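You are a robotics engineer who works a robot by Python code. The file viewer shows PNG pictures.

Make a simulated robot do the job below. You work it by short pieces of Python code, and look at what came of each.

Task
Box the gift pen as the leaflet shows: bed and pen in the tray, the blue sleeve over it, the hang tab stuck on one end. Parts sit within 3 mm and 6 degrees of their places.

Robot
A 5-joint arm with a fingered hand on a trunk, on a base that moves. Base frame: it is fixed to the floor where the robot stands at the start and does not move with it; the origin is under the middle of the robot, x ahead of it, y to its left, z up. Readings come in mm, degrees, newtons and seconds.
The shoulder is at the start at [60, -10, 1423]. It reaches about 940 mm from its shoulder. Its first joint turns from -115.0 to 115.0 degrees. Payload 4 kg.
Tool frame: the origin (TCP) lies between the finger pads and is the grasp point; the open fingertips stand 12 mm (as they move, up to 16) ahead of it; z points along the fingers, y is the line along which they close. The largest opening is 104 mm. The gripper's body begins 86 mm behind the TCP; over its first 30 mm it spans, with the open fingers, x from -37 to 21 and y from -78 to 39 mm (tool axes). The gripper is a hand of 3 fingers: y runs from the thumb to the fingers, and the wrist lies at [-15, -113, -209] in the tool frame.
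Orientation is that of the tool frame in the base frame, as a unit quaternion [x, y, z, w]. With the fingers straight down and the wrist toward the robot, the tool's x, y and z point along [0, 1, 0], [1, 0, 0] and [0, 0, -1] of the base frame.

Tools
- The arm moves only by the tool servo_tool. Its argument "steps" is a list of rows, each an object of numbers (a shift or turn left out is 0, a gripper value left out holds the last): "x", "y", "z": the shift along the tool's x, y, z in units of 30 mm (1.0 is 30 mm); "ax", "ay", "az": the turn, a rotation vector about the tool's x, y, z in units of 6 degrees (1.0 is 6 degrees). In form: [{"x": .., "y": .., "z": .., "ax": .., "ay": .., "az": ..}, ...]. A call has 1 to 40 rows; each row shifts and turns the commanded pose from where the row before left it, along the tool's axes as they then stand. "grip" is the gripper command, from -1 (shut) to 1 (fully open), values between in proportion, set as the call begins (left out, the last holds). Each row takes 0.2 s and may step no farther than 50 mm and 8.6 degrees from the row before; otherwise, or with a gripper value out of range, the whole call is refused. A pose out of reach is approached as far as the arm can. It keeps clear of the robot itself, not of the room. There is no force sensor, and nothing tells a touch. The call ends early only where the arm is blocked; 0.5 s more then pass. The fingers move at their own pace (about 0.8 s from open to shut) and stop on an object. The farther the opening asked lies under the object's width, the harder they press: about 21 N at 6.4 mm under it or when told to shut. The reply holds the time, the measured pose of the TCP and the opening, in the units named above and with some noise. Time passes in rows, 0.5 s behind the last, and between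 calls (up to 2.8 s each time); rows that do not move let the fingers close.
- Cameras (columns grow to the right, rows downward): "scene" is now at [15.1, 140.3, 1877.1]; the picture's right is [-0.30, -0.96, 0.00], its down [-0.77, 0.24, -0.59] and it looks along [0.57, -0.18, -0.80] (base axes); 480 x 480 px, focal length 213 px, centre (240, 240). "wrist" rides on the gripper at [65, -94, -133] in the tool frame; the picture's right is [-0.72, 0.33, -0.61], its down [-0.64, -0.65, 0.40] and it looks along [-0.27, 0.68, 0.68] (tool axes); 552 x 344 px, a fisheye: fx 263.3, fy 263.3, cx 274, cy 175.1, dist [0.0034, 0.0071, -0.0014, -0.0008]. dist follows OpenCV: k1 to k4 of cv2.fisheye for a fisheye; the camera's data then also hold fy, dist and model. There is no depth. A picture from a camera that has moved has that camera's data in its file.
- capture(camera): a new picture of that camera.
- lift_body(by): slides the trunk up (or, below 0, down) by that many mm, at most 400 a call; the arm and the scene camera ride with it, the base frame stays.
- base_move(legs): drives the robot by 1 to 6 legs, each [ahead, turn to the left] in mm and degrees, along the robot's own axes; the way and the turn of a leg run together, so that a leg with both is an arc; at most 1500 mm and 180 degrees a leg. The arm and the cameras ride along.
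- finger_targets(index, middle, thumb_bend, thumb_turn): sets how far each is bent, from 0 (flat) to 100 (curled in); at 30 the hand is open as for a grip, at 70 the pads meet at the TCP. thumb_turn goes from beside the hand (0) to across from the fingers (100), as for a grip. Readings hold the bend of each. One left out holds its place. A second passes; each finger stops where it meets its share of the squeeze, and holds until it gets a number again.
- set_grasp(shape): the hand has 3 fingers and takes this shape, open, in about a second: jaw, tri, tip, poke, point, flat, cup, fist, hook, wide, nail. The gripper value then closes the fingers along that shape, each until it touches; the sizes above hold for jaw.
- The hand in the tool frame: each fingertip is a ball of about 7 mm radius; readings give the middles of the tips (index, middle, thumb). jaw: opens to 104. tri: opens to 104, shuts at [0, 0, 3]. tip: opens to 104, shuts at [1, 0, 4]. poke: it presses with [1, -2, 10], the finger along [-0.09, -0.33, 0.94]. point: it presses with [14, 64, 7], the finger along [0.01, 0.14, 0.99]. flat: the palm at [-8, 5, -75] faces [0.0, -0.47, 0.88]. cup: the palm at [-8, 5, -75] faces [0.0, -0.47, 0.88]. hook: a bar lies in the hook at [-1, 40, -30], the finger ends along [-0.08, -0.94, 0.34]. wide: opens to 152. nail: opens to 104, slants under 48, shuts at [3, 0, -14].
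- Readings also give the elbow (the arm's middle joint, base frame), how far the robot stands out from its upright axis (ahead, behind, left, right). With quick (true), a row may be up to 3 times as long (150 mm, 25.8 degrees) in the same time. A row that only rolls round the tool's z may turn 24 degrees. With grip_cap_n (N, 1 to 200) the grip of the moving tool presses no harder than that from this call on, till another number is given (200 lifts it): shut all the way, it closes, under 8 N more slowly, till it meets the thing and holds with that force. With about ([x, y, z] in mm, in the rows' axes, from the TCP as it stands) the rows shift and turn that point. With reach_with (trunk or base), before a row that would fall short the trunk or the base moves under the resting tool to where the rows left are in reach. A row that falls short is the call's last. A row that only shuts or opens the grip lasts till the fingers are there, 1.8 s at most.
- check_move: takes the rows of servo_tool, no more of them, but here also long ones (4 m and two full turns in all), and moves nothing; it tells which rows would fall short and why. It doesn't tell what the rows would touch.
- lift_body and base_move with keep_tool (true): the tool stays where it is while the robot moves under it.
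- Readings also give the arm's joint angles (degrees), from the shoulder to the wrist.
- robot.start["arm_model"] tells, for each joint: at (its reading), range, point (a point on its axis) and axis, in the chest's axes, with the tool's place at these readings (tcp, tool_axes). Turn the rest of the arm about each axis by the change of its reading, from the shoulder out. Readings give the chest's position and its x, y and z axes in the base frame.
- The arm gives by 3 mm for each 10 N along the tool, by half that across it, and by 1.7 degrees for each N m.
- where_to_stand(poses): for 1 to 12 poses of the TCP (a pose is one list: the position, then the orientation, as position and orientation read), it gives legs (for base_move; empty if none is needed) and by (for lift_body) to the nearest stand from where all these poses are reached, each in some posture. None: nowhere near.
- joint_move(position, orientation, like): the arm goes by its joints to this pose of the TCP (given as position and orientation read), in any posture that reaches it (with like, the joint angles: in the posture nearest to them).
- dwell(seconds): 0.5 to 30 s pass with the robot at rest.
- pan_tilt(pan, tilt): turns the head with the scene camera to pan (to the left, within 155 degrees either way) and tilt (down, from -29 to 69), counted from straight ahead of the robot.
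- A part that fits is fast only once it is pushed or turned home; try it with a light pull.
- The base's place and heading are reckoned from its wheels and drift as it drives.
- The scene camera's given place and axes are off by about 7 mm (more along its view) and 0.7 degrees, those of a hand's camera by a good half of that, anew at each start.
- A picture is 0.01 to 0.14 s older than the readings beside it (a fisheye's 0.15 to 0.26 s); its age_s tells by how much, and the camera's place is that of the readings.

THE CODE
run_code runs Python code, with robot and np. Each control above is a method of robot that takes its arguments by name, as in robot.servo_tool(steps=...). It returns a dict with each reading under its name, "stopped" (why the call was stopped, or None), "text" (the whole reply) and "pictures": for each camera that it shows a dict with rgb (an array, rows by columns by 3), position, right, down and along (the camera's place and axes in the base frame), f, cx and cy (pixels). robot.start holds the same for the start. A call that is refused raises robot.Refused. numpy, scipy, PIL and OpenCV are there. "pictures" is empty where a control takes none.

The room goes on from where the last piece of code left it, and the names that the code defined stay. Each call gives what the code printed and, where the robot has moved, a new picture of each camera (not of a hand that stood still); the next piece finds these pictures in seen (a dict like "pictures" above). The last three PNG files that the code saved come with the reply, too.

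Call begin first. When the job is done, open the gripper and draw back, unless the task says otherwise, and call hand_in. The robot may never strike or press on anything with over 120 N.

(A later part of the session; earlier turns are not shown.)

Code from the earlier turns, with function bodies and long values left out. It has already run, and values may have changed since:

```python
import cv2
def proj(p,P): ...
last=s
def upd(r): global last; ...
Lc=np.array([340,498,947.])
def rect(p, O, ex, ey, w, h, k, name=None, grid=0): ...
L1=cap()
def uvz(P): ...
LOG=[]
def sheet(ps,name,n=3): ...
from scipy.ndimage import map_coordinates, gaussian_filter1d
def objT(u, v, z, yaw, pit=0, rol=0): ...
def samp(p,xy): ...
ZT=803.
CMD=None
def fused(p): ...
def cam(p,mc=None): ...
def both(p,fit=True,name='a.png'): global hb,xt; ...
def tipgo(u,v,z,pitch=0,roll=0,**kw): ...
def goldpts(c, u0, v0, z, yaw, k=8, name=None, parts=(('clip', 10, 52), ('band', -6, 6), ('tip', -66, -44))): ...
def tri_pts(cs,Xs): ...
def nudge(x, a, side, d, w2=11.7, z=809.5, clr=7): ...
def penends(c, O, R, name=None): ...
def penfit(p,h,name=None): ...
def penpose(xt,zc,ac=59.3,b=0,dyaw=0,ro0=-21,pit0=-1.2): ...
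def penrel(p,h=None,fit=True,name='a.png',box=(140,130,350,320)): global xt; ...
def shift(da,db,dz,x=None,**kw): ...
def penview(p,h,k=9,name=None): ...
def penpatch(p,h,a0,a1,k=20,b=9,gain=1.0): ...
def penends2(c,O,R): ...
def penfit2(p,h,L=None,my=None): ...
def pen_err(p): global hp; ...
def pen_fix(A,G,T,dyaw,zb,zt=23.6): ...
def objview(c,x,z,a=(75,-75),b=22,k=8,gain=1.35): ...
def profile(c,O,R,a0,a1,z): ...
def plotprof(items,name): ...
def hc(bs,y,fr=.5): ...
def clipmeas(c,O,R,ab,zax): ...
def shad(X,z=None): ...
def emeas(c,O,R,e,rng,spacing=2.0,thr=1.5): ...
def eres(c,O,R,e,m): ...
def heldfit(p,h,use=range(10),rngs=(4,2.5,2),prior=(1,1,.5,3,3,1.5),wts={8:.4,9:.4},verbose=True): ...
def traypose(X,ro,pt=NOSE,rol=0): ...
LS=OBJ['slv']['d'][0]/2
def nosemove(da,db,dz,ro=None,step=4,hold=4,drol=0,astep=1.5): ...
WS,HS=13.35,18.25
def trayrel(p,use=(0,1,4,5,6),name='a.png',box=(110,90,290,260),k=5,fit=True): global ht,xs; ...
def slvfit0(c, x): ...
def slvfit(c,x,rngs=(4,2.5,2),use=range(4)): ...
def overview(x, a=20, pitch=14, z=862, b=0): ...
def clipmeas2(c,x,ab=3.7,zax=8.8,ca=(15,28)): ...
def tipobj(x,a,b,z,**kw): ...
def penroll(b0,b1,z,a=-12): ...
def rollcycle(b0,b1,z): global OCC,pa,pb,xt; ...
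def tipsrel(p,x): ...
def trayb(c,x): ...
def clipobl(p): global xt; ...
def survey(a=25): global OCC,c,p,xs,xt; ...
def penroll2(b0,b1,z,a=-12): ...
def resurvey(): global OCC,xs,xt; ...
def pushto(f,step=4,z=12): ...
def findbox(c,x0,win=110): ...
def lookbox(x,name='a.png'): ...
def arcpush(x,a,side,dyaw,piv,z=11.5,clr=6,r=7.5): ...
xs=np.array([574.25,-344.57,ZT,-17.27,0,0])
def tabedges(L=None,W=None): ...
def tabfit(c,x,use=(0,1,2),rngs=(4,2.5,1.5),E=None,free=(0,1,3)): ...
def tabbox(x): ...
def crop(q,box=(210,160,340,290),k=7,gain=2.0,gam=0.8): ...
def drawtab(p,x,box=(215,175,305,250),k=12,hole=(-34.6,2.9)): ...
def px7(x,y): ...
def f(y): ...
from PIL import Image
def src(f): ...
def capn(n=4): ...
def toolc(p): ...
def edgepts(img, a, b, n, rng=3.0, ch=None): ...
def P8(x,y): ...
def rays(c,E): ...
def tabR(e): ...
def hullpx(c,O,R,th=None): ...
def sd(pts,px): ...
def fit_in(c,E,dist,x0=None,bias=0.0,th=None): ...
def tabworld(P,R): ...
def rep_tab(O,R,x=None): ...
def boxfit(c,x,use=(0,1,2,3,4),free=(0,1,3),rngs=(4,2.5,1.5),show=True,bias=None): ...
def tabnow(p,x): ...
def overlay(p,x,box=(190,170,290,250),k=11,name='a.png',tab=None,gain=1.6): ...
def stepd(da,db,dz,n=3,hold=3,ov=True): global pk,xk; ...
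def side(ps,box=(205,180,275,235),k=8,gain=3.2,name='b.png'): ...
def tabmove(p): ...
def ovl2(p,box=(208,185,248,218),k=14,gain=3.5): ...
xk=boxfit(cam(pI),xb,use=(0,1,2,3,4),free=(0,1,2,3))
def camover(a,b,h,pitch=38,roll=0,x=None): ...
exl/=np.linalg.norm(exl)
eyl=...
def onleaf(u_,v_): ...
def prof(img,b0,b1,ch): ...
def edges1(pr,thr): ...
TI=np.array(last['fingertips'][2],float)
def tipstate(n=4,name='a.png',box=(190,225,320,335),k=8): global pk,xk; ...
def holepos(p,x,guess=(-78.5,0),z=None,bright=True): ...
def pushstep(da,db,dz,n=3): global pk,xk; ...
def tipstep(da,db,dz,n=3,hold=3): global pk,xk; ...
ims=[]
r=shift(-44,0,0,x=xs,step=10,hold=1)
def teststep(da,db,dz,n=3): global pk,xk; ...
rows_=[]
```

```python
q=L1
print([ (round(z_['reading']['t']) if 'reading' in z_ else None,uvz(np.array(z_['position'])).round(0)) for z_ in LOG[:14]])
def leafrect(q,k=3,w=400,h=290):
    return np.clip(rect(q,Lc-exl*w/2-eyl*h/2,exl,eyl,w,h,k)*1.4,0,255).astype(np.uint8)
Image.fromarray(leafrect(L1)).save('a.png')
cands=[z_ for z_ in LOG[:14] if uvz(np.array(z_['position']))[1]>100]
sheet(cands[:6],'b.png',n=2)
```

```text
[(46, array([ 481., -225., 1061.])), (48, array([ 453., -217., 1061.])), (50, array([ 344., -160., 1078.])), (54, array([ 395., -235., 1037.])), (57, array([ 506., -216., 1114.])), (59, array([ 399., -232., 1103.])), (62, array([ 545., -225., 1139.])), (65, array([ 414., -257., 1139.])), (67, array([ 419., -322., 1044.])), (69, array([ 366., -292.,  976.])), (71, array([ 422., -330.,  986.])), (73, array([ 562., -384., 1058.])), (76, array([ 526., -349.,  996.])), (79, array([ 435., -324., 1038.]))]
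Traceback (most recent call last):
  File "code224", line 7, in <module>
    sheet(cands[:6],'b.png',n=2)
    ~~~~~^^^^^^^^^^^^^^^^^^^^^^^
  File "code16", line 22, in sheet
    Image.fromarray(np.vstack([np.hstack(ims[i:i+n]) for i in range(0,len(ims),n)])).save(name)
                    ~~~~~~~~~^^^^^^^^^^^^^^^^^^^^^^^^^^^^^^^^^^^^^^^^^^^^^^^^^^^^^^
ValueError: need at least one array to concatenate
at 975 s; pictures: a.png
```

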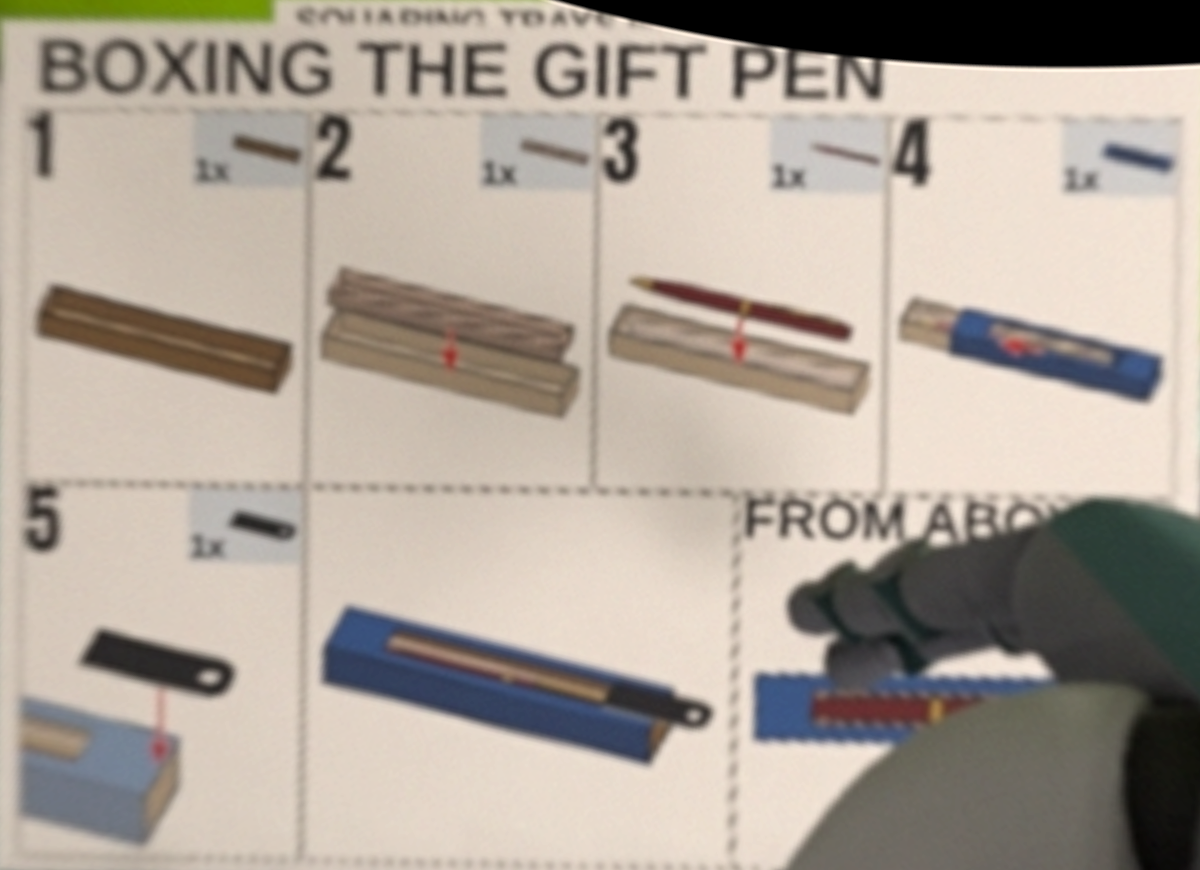

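```python
def cross(prof,s,mode):
    g=gaussian_filter1d(prof,3,order=1)*mode; j=np.argmax(g); w=np.clip(g-0.5*g[j],0,None)*(np.abs(s-s[j])<1.5); return float((w*s).sum()/w.sum())
def tabmeas(p,x):
    c_=cam(p); O_,R_=objT(*x); z=HS+0.7
    def S(A_,B_): return samp(c_,proj(c_,O_+np.stack([A_,-B_,0*A_+z],-1)@R_.T)).astype(float)
    s=np.arange(-11.5,-3.5,0.1)
    A_,B_=np.meshgrid(np.arange(-56,-47,0.5),s); b1=cross((S(A_,B_)@[-0.3,0.3,1]).mean(1),s,-1)
    A_,B_=np.meshgrid(np.arange(-78,-71,0.5),s); b2=cross((S(A_,B_)@[0,1,0]).mean(1),s,-1)
    s2=np.arange(-91,-82,0.1); A_,B_=np.meshgrid(s2,np.arange(-2,0.6,0.5)+b2+7.65); ao=cross((S(A_,B_)@[0,1,0]).mean(0),s2,-1)
    s3=np.arange(-72,-63,0.1); A_,B_=np.meshgrid(s3,np.arange(-12.5,-9.5,0.5)); ae=cross((S(A_,B_)@[0,-1,1]).mean(0),s3,1)
    return dict(b_in=round(b1+7.65,2),b_out=round(b2+7.65,2),overhang=round(-ao-LS,2),end=round(-ae-LS,2))
for q in [ims[0],ims[3],pk]:
    print(q['reading']['t'],tabmeas(q,boxfit(cam(q),xk,use=(0,1,3,4,5),free=(0,1,2,3),show=False)))
def tipstep(da,db,dz,n=3,hold=3,step=3):
    global pk,xk
    r=shift(da,db,dz,x=xs,step=step,hold=hold)
    pk=capn(n); c_=cam(pk); xk=boxfit(c_,xk,use=(0,1,3,4,5),free=(0,1,2,3),show=False,rngs=(3,2,1.5))
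    Pf,Rf=fused(pk); Ob,Rb=objT(*xk); F_=np.array(last['fingertips'][2]); t1=Rb.T@(Pf+Rf@TI-Ob)*[1,-1,1]
    cz=(CMD[0]+CMD[1]@TI)[2]-7-ZT-HS; m=tabmeas(pk,xk)
    print(r['stopped'],'box',xk[:4].round(1),'tip',round(t1[0]+LS,1),round(t1[1],1),'z',round((Pf+Rf@TI)[2]-7-ZT-HS,2),round(t1[2]-7-HS,2),'cmd',round(cz,2),m)
    return m
r=shift(-3,0,0,x=xs,hold=0); r=shift(0,0,16,x=xs,step=6,hold=0); r=shift(46.5,1.5,0,x=xs,step=10,hold=1)
tipstep(-2,0,-5)
```

```text
960.9 {'b_in': -0.22, 'b_out': 0.39, 'overhang': np.float64(19.19), 'end': np.float64(-0.35)}
963.9 {'b_in': -0.55, 'b_out': 0.18, 'overhang': np.float64(19.0), 'end': np.float64(-0.44)}
974.5 {'b_in': 1.01, 'b_out': 2.18, 'overhang': np.float64(17.82), 'end': np.float64(-0.28)}
None box [ 574.3 -344.5  800.   -17.3] tip 9.2 0.3 z 5.61 5.45 cmd 7.2 {'b_in': 0.74, 'b_out': 1.77, 'overhang': np.float64(21.61), 'end': np.float64(-0.43)}
at 979 s; pictures: scene, wrist
```

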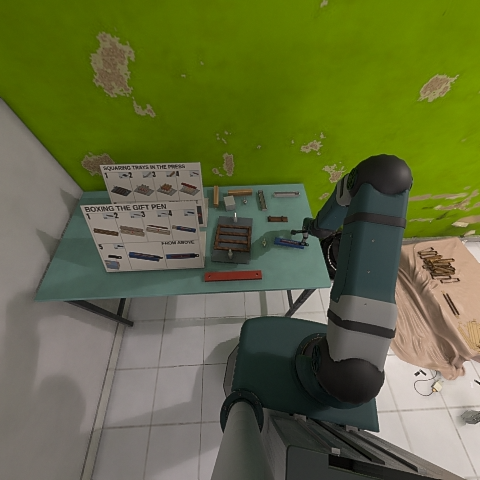

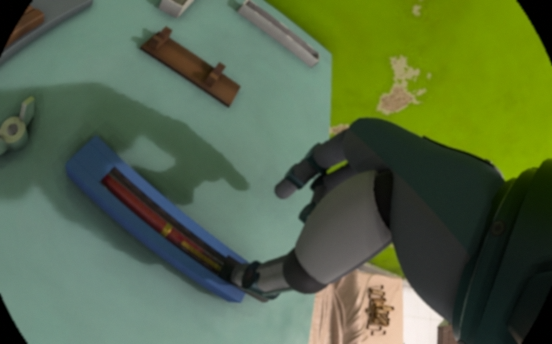

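```python
r=shift(7,0.8,0,x=xs,step=4,hold=1)
tipstep(-2.5,0,-2); tipstep(0,0,-1.5); tipstep(0,0,-1.2)
overlay(pk,xk,gain=1.5,box=(190,225,320,335),k=8,tab=False)
```

```text
None box [ 574.1 -344.3  798.9  -17.3] tip 13.8 0.9 z 2.32 3.28 cmd 5.2 {'b_in': 0.58, 'b_out': 1.66, 'overhang': np.float64(18.36), 'end': np.float64(-0.4)}
None box [ 574.4 -344.7  799.   -17.3] tip 13.7 1.2 z 2.14 3.02 cmd 3.7 {'b_in': 0.58, 'b_out': 1.67, 'overhang': np.float64(18.53), 'end': np.float64(-0.36)}
None box [ 574.4 -344.3  799.6  -17.3] tip 13.9 1.1 z 2.66 2.9 cmd 2.5 {'b_in': 0.71, 'b_out': 1.74, 'overhang': np.float64(18.5), 'end': np.float64(-0.44)}
at 982 s; pictures: scene, wrist, a.png
```

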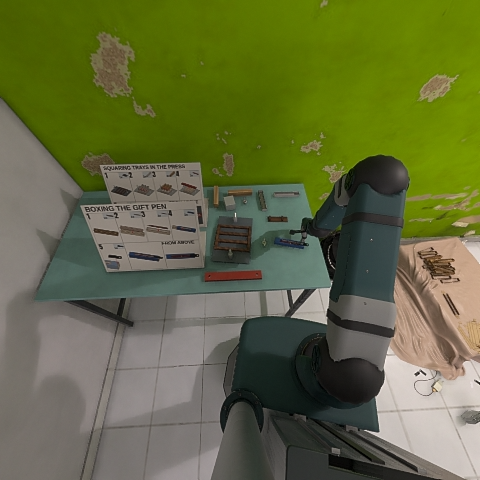

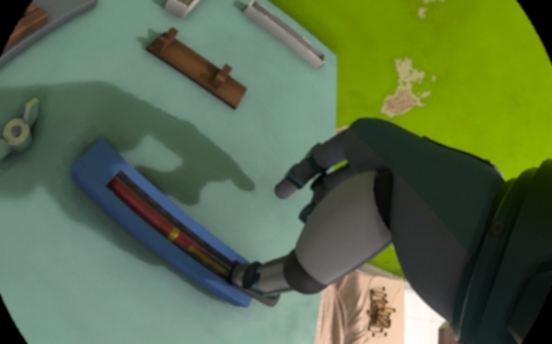

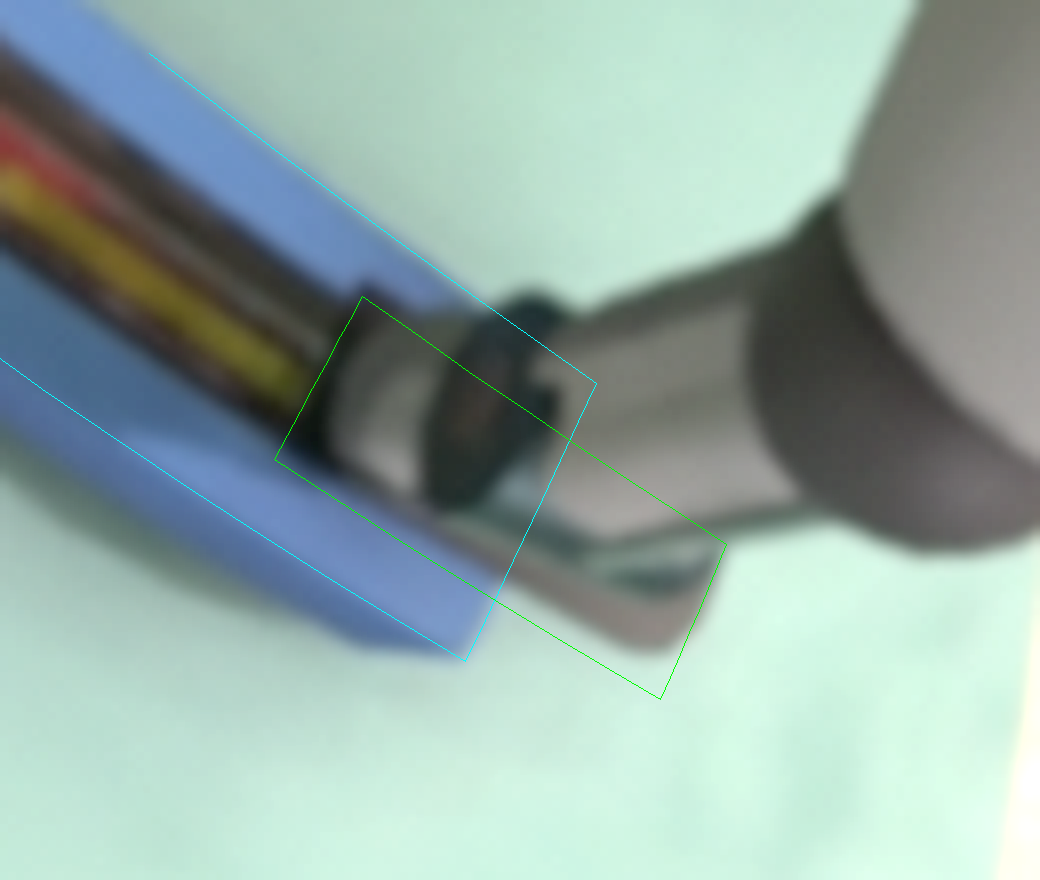

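```python
tipstep(0,0,1.3); tipstep(-0.7,-0.7,0); tipstep(-0.5,-0.5,0)
overlay(pk,xk,gain=1.5,box=(190,225,320,335),k=8,tab=False)
```

```text
None box [ 574.7 -344.5  799.8  -17.3] tip 13.5 1.4 z 2.57 2.61 cmd 3.8 {'b_in': 1.1, 'b_out': 1.95, 'overhang': np.float64(18.47), 'end': np.float64(-0.41)}
None box [ 574.2 -344.3  799.4  -17.3] tip 13.4 0.7 z 2.51 2.98 cmd 3.8 {'b_in': 0.66, 'b_out': 1.65, 'overhang': np.float64(18.6), 'end': np.float64(-0.36)}
None box [ 574.3 -344.3  799.4  -17.4] tip 12.4 -0.1 z 2.51 2.97 cmd 3.8 {'b_in': 0.51, 'b_out': 1.61, 'overhang': np.float64(18.52), 'end': np.float64(-0.43)}
at 985 s; pictures: scene, wrist, a.png
```

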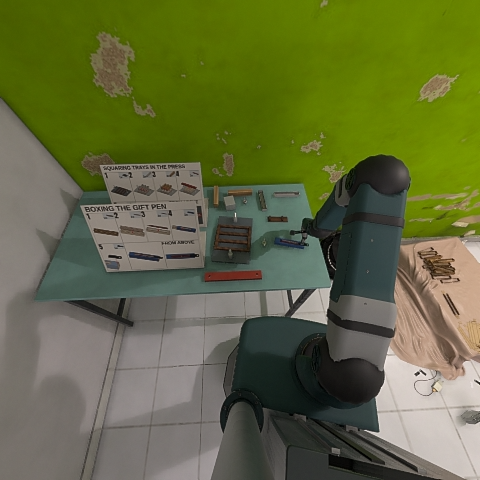

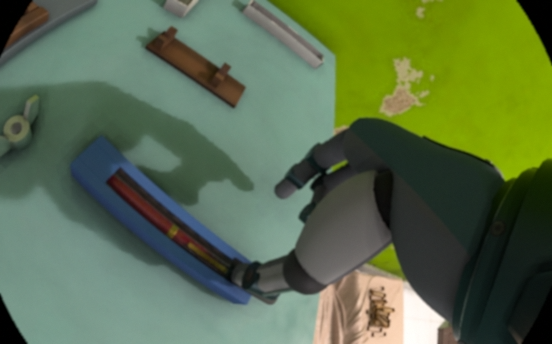

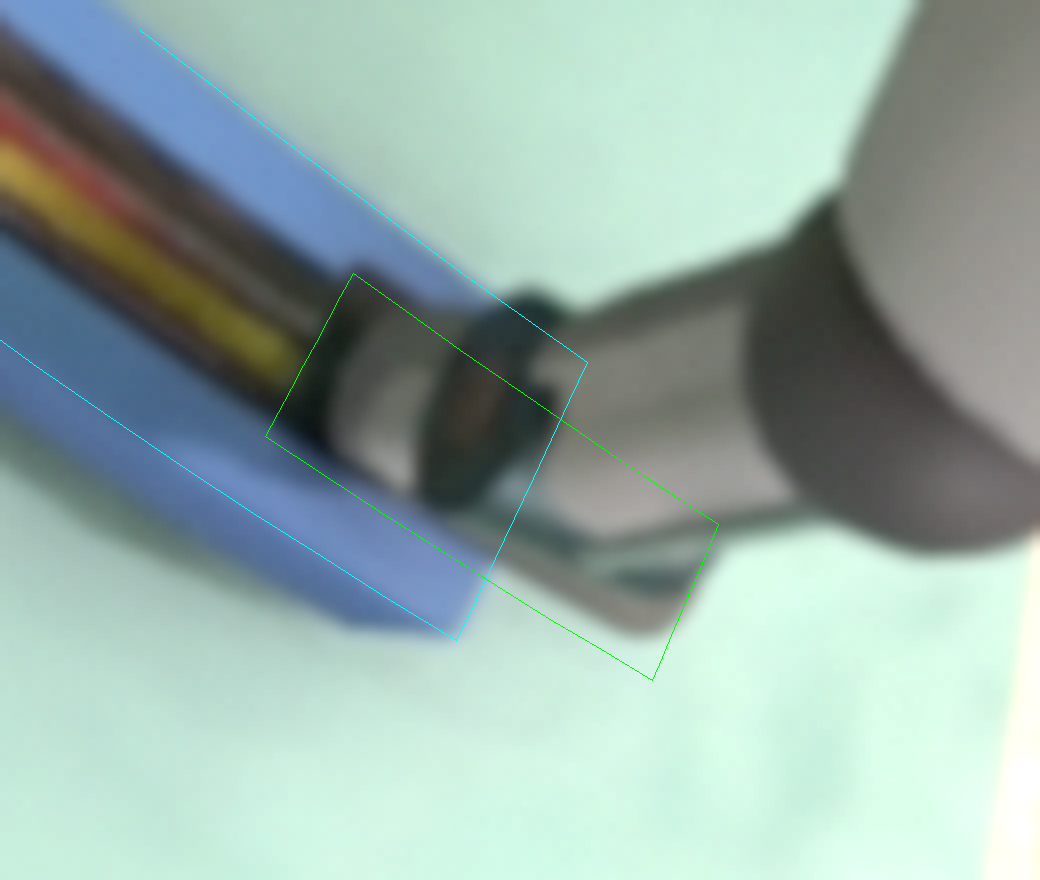

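```python
tipstep(2.5,1.2,0); tipstep(-1.2,0,-1.4); tipstep(0,0,-1.0); tipstep(-0.6,-0.7,0)
overlay(pk,xk,gain=1.5,box=(190,225,320,335),k=8,tab=False)
```

```text
None box [ 574.5 -344.6  799.4  -17.3] tip 14.9 1.3 z 2.21 2.61 cmd 3.8 {'b_in': 0.97, 'b_out': 2.14, 'overhang': np.float64(17.55), 'end': np.float64(-0.42)}
None box [ 574.6 -344.6  799.8  -17.3] tip 13.9 1.2 z 2.52 2.55 cmd 2.4 {'b_in': 1.17, 'b_out': 2.24, 'overhang': np.float64(17.71), 'end': np.float64(-0.44)}
None box [ 574.4 -344.1  799.1  -17.3] tip 13.7 1.7 z 2.06 2.81 cmd 1.4 {'b_in': 1.25, 'b_out': 2.25, 'overhang': np.float64(17.88), 'end': np.float64(-0.44)}
None box [ 574.3 -344.2  799.3  -17.3] tip 13.2 0.9 z 1.88 2.4 cmd 1.4 {'b_in': 1.19, 'b_out': 2.27, 'overhang': np.float64(17.67), 'end': np.float64(-0.45)}
at 990 s; pictures: scene, wrist, a.png
```

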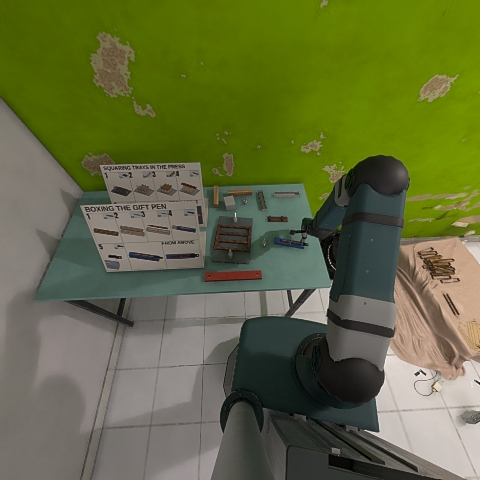

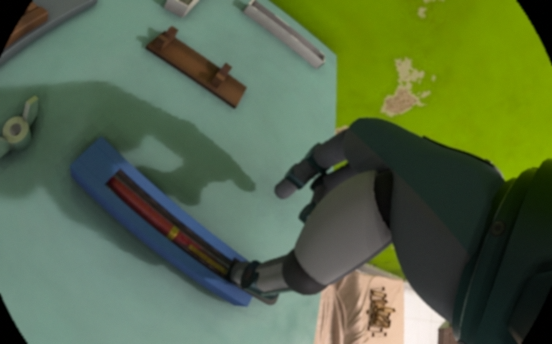

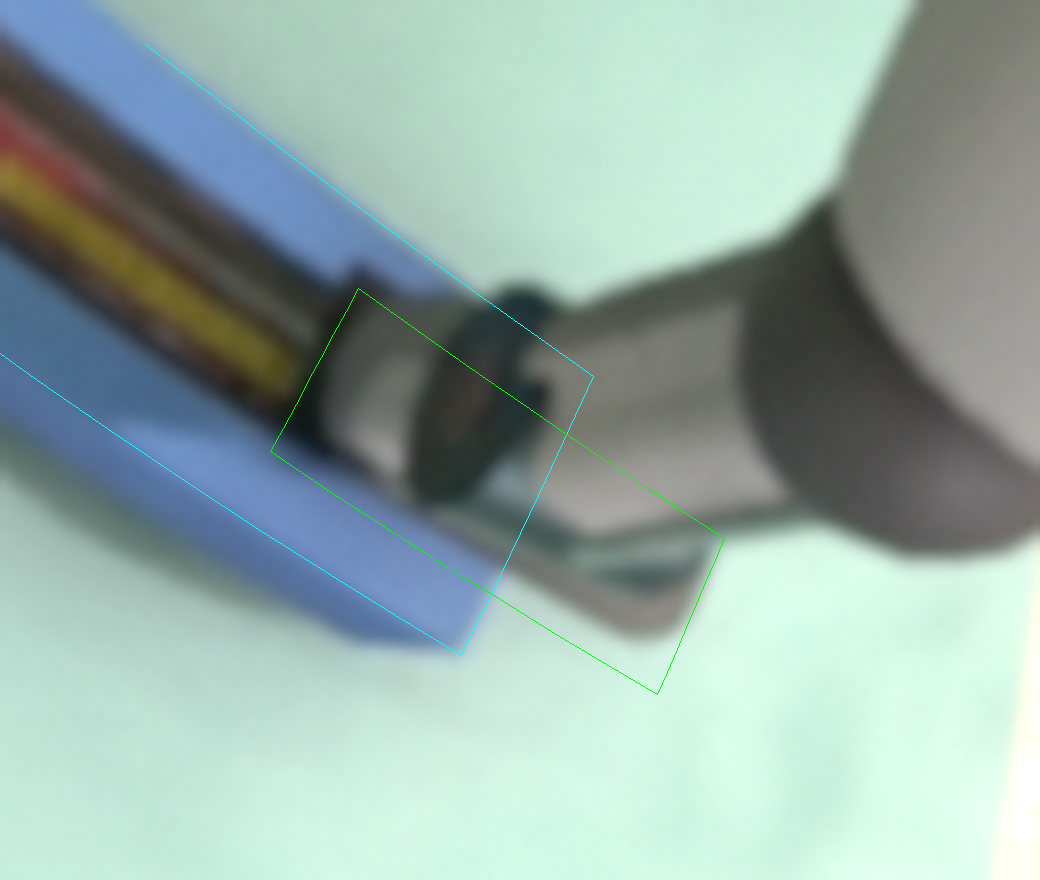

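```python
m=tipstep(0,0,1.0)
for i in range(9):
    ea=19.5-m['overhang']; eb=(m['b_in']+m['b_out'])/2+0.3
    if ea<0.3 and abs(eb)<0.35: break
    m=tipstep(-float(np.clip(ea,0,0.6)),-float(np.clip(eb,-0.5,0.6)),0)
overlay(pk,xk,gain=1.5,box=(190,225,320,335),k=8,tab=False)
```

```text
None box [ 574.  -344.1  799.6  -17.4] tip 12.9 1.2 z 2.75 2.99 cmd 2.4 {'b_in': 1.23, 'b_out': 2.21, 'overhang': np.float64(17.58), 'end': np.float64(-0.42)}
None box [ 574.2 -344.7  799.6  -17.4] tip 12.7 0.4 z 2.74 2.95 cmd 2.4 {'b_in': 1.14, 'b_out': 2.12, 'overhang': np.float64(17.51), 'end': np.float64(-0.38)}
None box [ 574.  -344.7  799.3  -17.4] tip 11.9 0.2 z 1.95 2.51 cmd 2.4 {'b_in': 0.6, 'b_out': 1.7, 'overhang': np.float64(17.94), 'end': np.float64(-0.43)}
None box [ 574.3 -344.4  800.   -17.4] tip 11.8 -0.2 z 2.56 2.42 cmd 2.4 {'b_in': 0.55, 'b_out': 1.53, 'overhang': np.float64(18.12), 'end': np.float64(-0.46)}
None box [ 573.7 -345.3  798.9  -17.4] tip 10.9 -0.7 z 1.47 2.41 cmd 2.4 {'b_in': 0.44, 'b_out': 1.36, 'overhang': np.float64(18.5), 'end': np.float64(-0.38)}
None box [ 573.5 -345.2  799.2  -17.4] tip 10.8 -1.5 z 1.46 2.13 cmd 2.4 {'b_in': -0.7, 'b_out': 1.47, 'overhang': np.float64(19.98), 'end': np.float64(-0.41)}
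None box [ 573.8 -345.1  799.3  -17.4] tip 10.5 -1.6 z 1.92 2.48 cmd 2.4 {'b_in': -0.52, 'b_out': 1.37, 'overhang': np.float64(18.94), 'end': np.float64(-0.38)}
None box [ 573.4 -344.8  799.1  -17.5] tip 9.6 -2.2 z 1.72 2.48 cmd 2.4 {'b_in': -0.56, 'b_out': 1.33, 'overhang': np.float64(18.88), 'end': np.float64(-0.37)}
None box [ 573.3 -344.9  799.   -17.5] tip 9.7 -2.1 z 1.67 2.49 cmd 2.4 {'b_in': -0.5, 'b_out': 1.27, 'overhang': np.float64(19.12), 'end': np.float64(-0.44)}
None box [ 573.1 -345.   799.4  -17.4] tip 8.8 -2.7 z 2.18 2.64 cmd 2.4 {'b_in': -1.48, 'b_out': 1.19, 'overhang': np.float64(20.81), 'end': np.float64(-0.44)}
at 1000 s; pictures: scene, wrist, a.png
```

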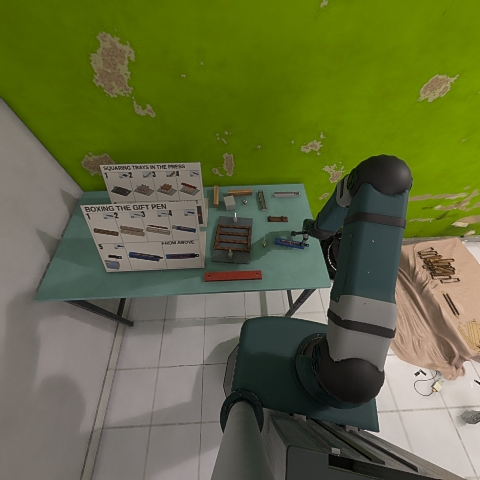

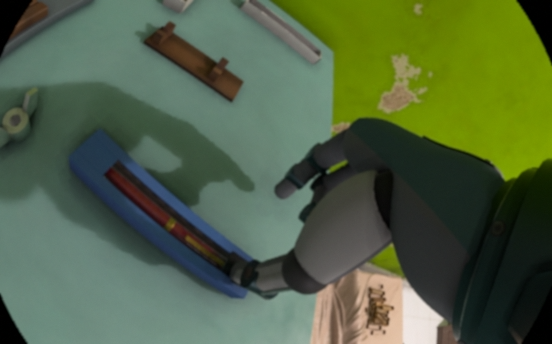

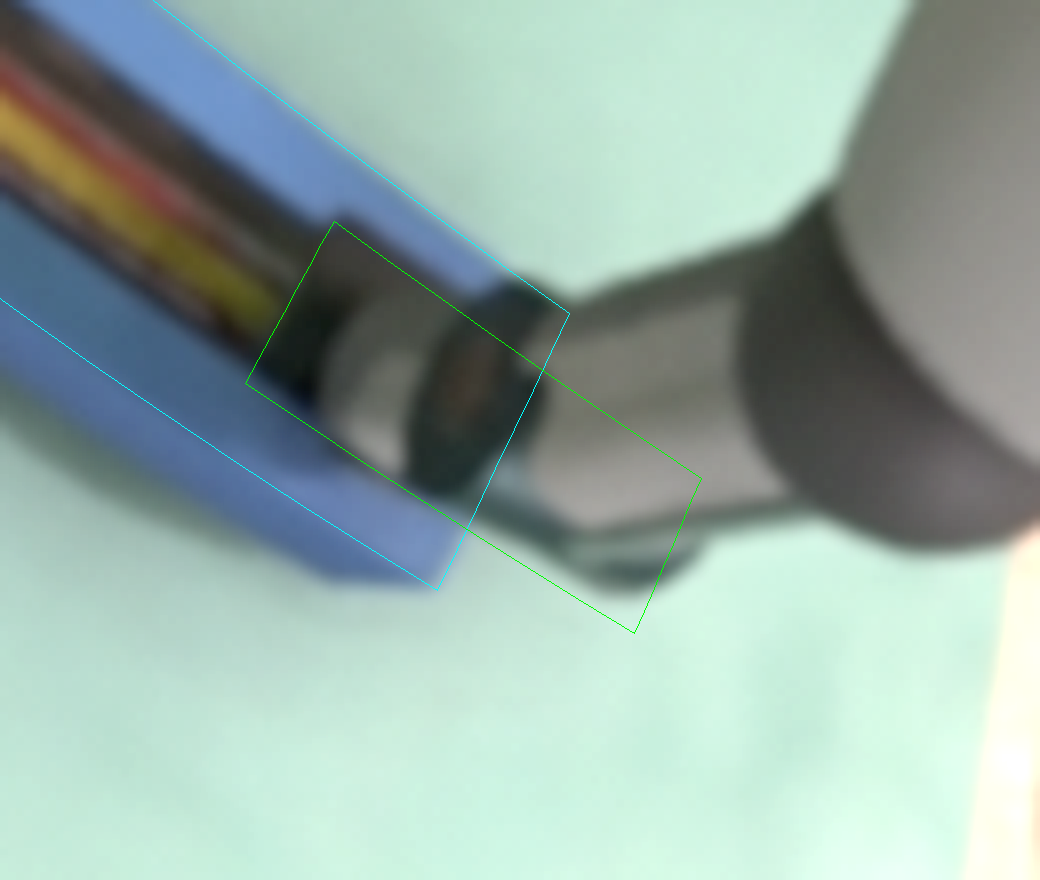

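```python
r=shift(0.8,0.8,3,x=xs,step=1.5,hold=0)
r=shift(0,0,12,x=xs,step=6,hold=0)
r=shift(-44,1.5,0,x=xs,step=10,hold=1)
pushstep.h=12.5
teststep(0,0,-9,n=5); print(tabmeas(pk,xk))
overlay(pk,xk,gain=1.5,box=(150,195,280,305),k=8,tab=False)
```

```text
None box [ 573.3 -345.7  799.5  -17.6] tip beyond end 30.3 b -0.6 centre z 14.2 hole (12.42, 1.95, 2.88)
{'b_in': 0.91, 'b_out': 1.72, 'overhang': np.float64(18.6), 'end': np.float64(-0.34)}
at 1005 s; pictures: scene, wrist, a.png
```

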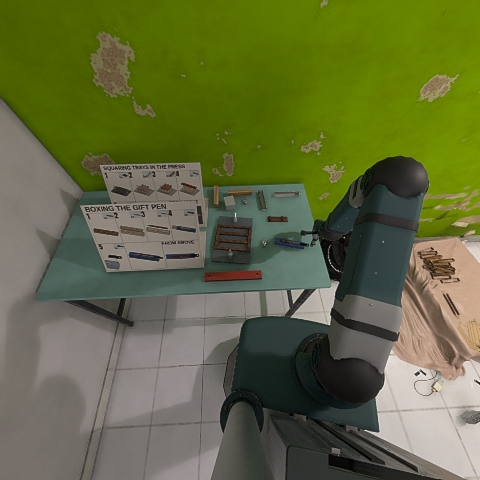

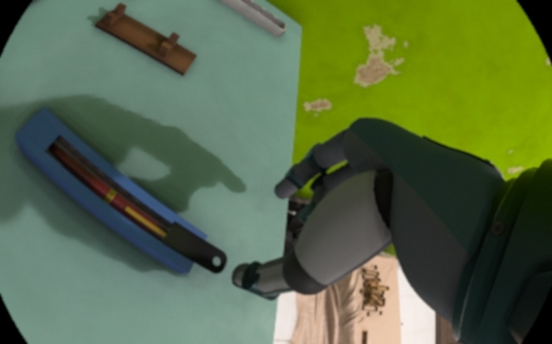

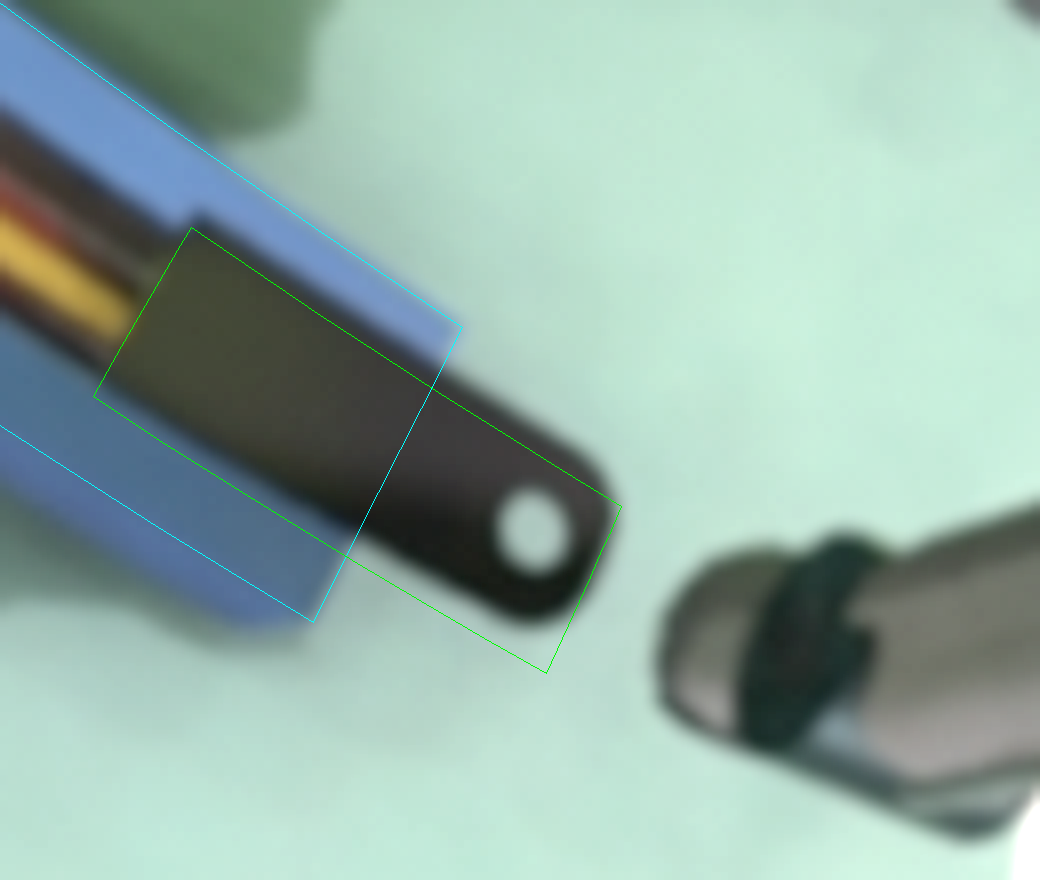

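```python
xs=np.array([xk[0],xk[1],ZT,xk[3],0,0])
r=shift(0,22,0,x=xs,step=8,hold=0); r=shift(16,0,0,x=xs,step=8,hold=1)
teststep(0,0,-7); teststep(0,0,-5)
overlay(pk,xk,gain=1.5,box=(170,235,300,335),k=8,tab=False)
```

```text
None box [ 573.  -345.4  799.1  -17.3] tip beyond end 15.9 b 21.6 centre z 7.7 hole (12.32, 1.44, 2.58)
None box [ 573.6 -345.2  799.2  -17.3] tip beyond end 15.6 b 20.7 centre z 2.8 hole (12.37, 1.37, 2.54)
at 1009 s; pictures: scene, wrist, a.png
```

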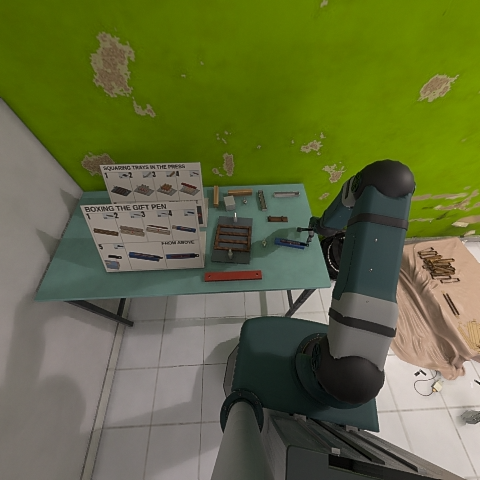

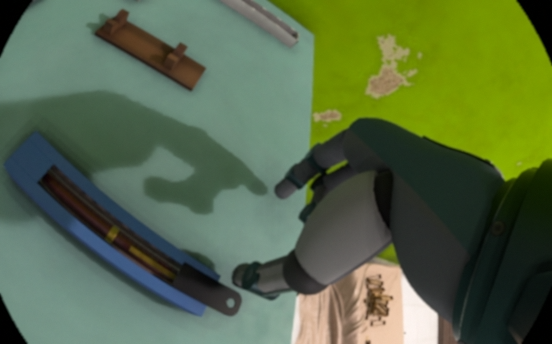

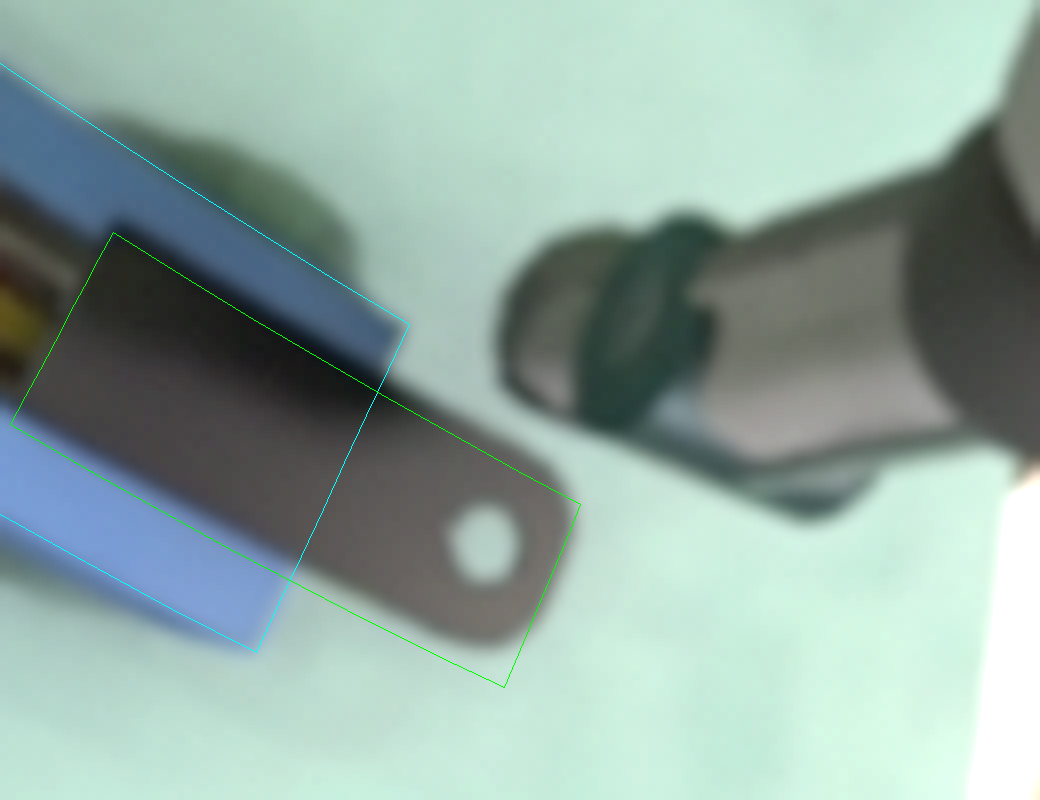

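```python
teststep(3.5,-1.5,-1)
y0=xk[3]
for i in range(10):
    h=teststep(0,-0.8,0)
    if h[1]<0.4 or abs(xk[3]-y0)>1.3: break
overlay(pk,xk,gain=1.5,box=(170,235,300,335),k=8,tab=False)
```

```text
None box [ 573.7 -345.4  799.   -17.3] tip beyond end 11.8 b 19.8 centre z 2.0 hole (12.38, 1.47, 2.59)
None box [ 573.2 -344.8  798.9  -17.3] tip beyond end 12.0 b 18.9 centre z 1.9 hole (12.38, 1.44, 2.56)
None box [ 573.2 -345.2  798.7  -17.3] tip beyond end 12.1 b 17.5 centre z 1.8 hole (12.34, 1.08, 2.57)
None box [ 573.2 -345.1  798.6  -17.3] tip beyond end 12.1 b 17.5 centre z 1.8 hole (12.4, 0.95, 2.6)
None box [ 573.3 -344.9  799.3  -17.4] tip beyond end 12.2 b 16.7 centre z 1.6 hole (12.72, -0.12, 2.55)
at 1014 s; pictures: scene, wrist, a.png
```

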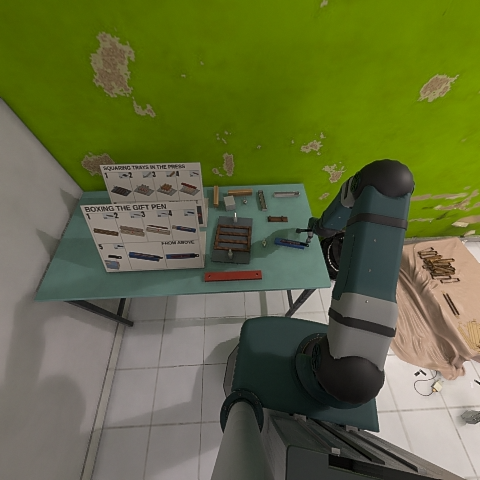

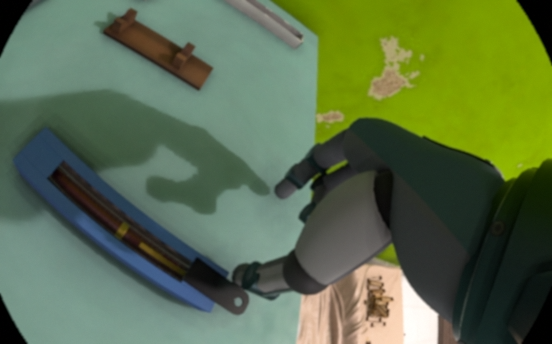

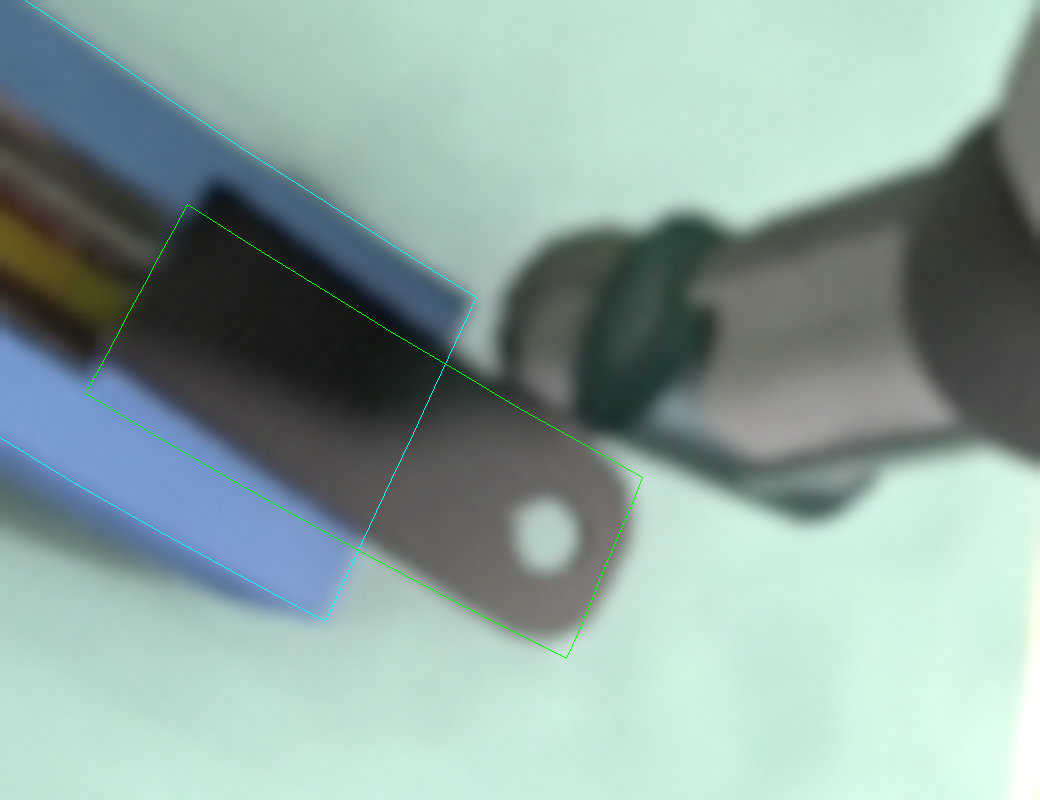

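```python
def tabpose(p,x):
    c_=cam(p); O_,R_=objT(*x); z=HS+1.0
    def S(A_,B_): return samp(c_,proj(c_,O_+np.stack([A_,-B_,0*A_+z],-1)@R_.T)).astype(float)
    s=np.arange(-11.5,-2.5,0.1); aa=[];bb=[]
    for a0 in (-52,-57,-62):
        A_,B_=np.meshgrid(np.arange(a0-2.5,a0+2.5,0.5),s); aa.append(a0); bb.append(cross((S(A_,B_)@[-0.3,0.3,1]).mean(1),s,-1))
    A_,B_=np.meshgrid(np.arange(-77,-71,0.5),s); aa.append(-74); bb.append(cross((S(A_,B_)@[0,1,0]).mean(1),s,-1))
    k_,b0=np.polyfit(np.array(aa)+LS,bb,1)
    return dict(b_end=round(float(b0+7.65),2),yaw=round(float(-np.degrees(k_)),1),e=np.round(np.array(bb)+7.65,1).tolist())
def teststep(da,db,dz,n=3,step=3):
    global pk,xk
    r=shift(da,db,dz,x=xs,step=step,hold=3)
    pk=capn(n); c_=cam(pk); xk=boxfit(c_,xk,use=(0,1,3,4,5),free=(0,1,2,3),show=False,rngs=(4,2,1.5))
    Pf,Rf=fused(pk); Ob,Rb=objT(*xk); t1=Rb.T@(Pf+Rf@TI-Ob)*[1,-1,1]
    h=holepos(pk,xk,guess=(-LS-pushstep.h,0)); m=tabpose(pk,xk)
    print(r['stopped'],'box',xk[:4].round(1),'tip from end',round(t1[0]+LS,1),'b',round(t1[1],1),'zb',round(t1[2]-HS-7,1),'hole',h,m)
    return h,m,t1
print(tabpose(pk,xk))
r=shift(0,4,0,x=xs,hold=0); r=shift(0,0,9.5,x=xs,step=5,hold=0); r=shift(17,0,0,x=xs,step=6,hold=0)
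h,m,t1=teststep(0,-1.5,-1.5)
overlay(pk,xk,gain=1.5,box=(180,240,310,340),k=8,tab=False)
```

```text
{'b_end': 0.54, 'yaw': -4.7, 'e': [1.8, 1.4, 0.9, 0.0]}
None box [ 573.3 -344.8  799.1  -17.4] tip from end 4.2 b 19.1 zb 2.1 hole (12.66, -0.01, 2.51) {'b_end': 0.54, 'yaw': -4.6, 'e': [1.8, 1.4, 1.0, 0.0]}
at 1017 s; pictures: scene, wrist, a.png
```

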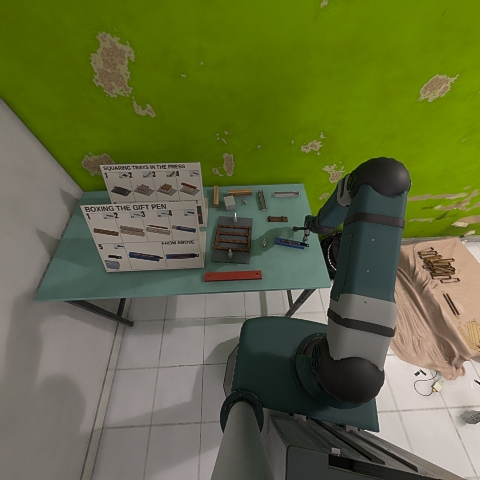

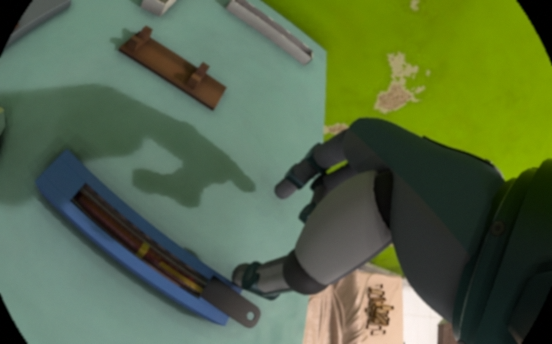

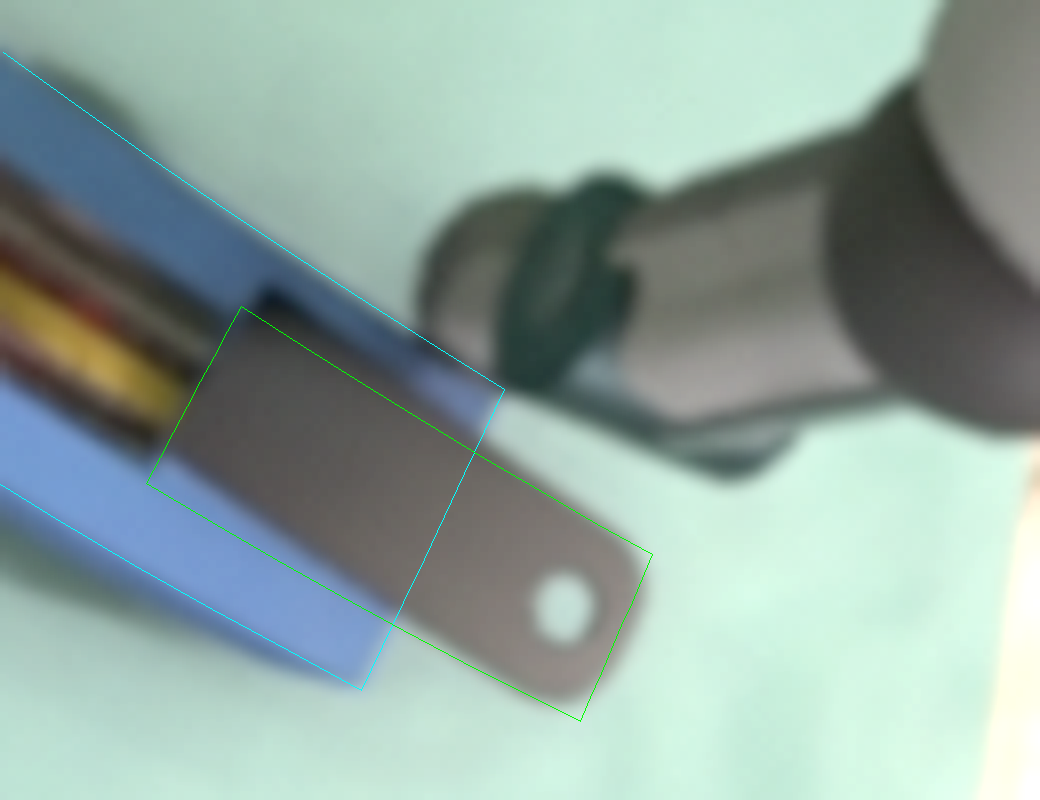

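```python
h,m,t1=teststep(1.5,-3,0)
for i in range(14):
    zb=t1[2]-HS-7
    h,m,t1=teststep(0,-0.8 if m['yaw']<-4.0 else -0.45,float(np.clip(1.9-zb,-0.3,0.3)) if abs(1.9-zb)>0.25 else 0)
    if m['yaw']>-0.9 or m['b_end']<-0.8 or t1[1]<8.5 or h[0]>13.6: break
overlay(pk,xk,gain=1.5,box=(180,240,310,340),k=8,tab=False)
```

```text
None box [ 571.5 -344.6  799.3  -18.5] tip from end 4.6 b 18.8 zb 1.9 hole (12.62, 0.03, 2.51) {'b_end': 0.62, 'yaw': -4.4, 'e': [1.8, 1.4, 1.0, 0.1]}
None box [ 571.3 -344.1  799.5  -18.9] tip from end 4.6 b 18.8 zb 1.8 hole (12.73, 0.06, 2.46) {'b_end': 0.62, 'yaw': -4.6, 'e': [1.9, 1.5, 1.0, 0.1]}
None box [ 571.1 -344.   799.8  -18.9] tip from end 5.2 b 17.7 zb 2.6 hole (12.6, 0.05, 2.52) {'b_end': 0.6, 'yaw': -4.6, 'e': [1.8, 1.4, 1.0, 0.1]}
None box [ 571.1 -344.   799.7  -18.9] tip from end 5.2 b 17.7 zb 2.7 hole (12.65, 0.05, 2.5) {'b_end': 0.62, 'yaw': -4.5, 'e': [1.9, 1.4, 1.0, 0.1]}
None box [ 571.2 -343.9  799.4  -18.9] tip from end 4.9 b 16.8 zb 2.5 hole (12.65, 0.08, 2.49) {'b_end': 0.62, 'yaw': -4.7, 'e': [1.9, 1.5, 1.0, 0.1]}
None box [ 571.2 -344.   799.5  -19. ] tip from end 5.6 b 16.0 zb 2.2 hole (12.58, 0.09, 2.44) {'b_end': 0.6, 'yaw': -4.6, 'e': [1.9, 1.5, 1.0, 0.1]}
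None box [ 571.3 -344.8  799.5  -19.1] tip from end 5.6 b 15.3 zb 2.5 hole (12.66, 0.06, 2.43) {'b_end': 0.65, 'yaw': -4.4, 'e': [1.9, 1.5, 1.0, 0.2]}
None box [ 570.8 -343.7  799.1  -19.1] tip from end 5.5 b 14.6 zb 2.2 hole (12.75, 0.5, 2.44) {'b_end': 0.59, 'yaw': -2.3, 'e': [1.3, 1.0, 0.8, 0.3]}
None box [ 570.9 -344.1  799.7  -19.1] tip from end 5.3 b 13.9 zb 2.2 hole (12.59, 0.57, 2.49) {'b_end': 0.42, 'yaw': -1.4, 'e': [0.8, 0.6, 0.5, 0.3]}
None box [ 570.5 -343.8  799.3  -19.2] tip from end 5.2 b 14.0 zb 2.1 hole (12.67, 0.31, 2.45) {'b_end': -0.06, 'yaw': -0.4, 'e': [0.1, 0.0, -0.0, -0.1]}
at 1027 s; pictures: scene, wrist, a.png
```

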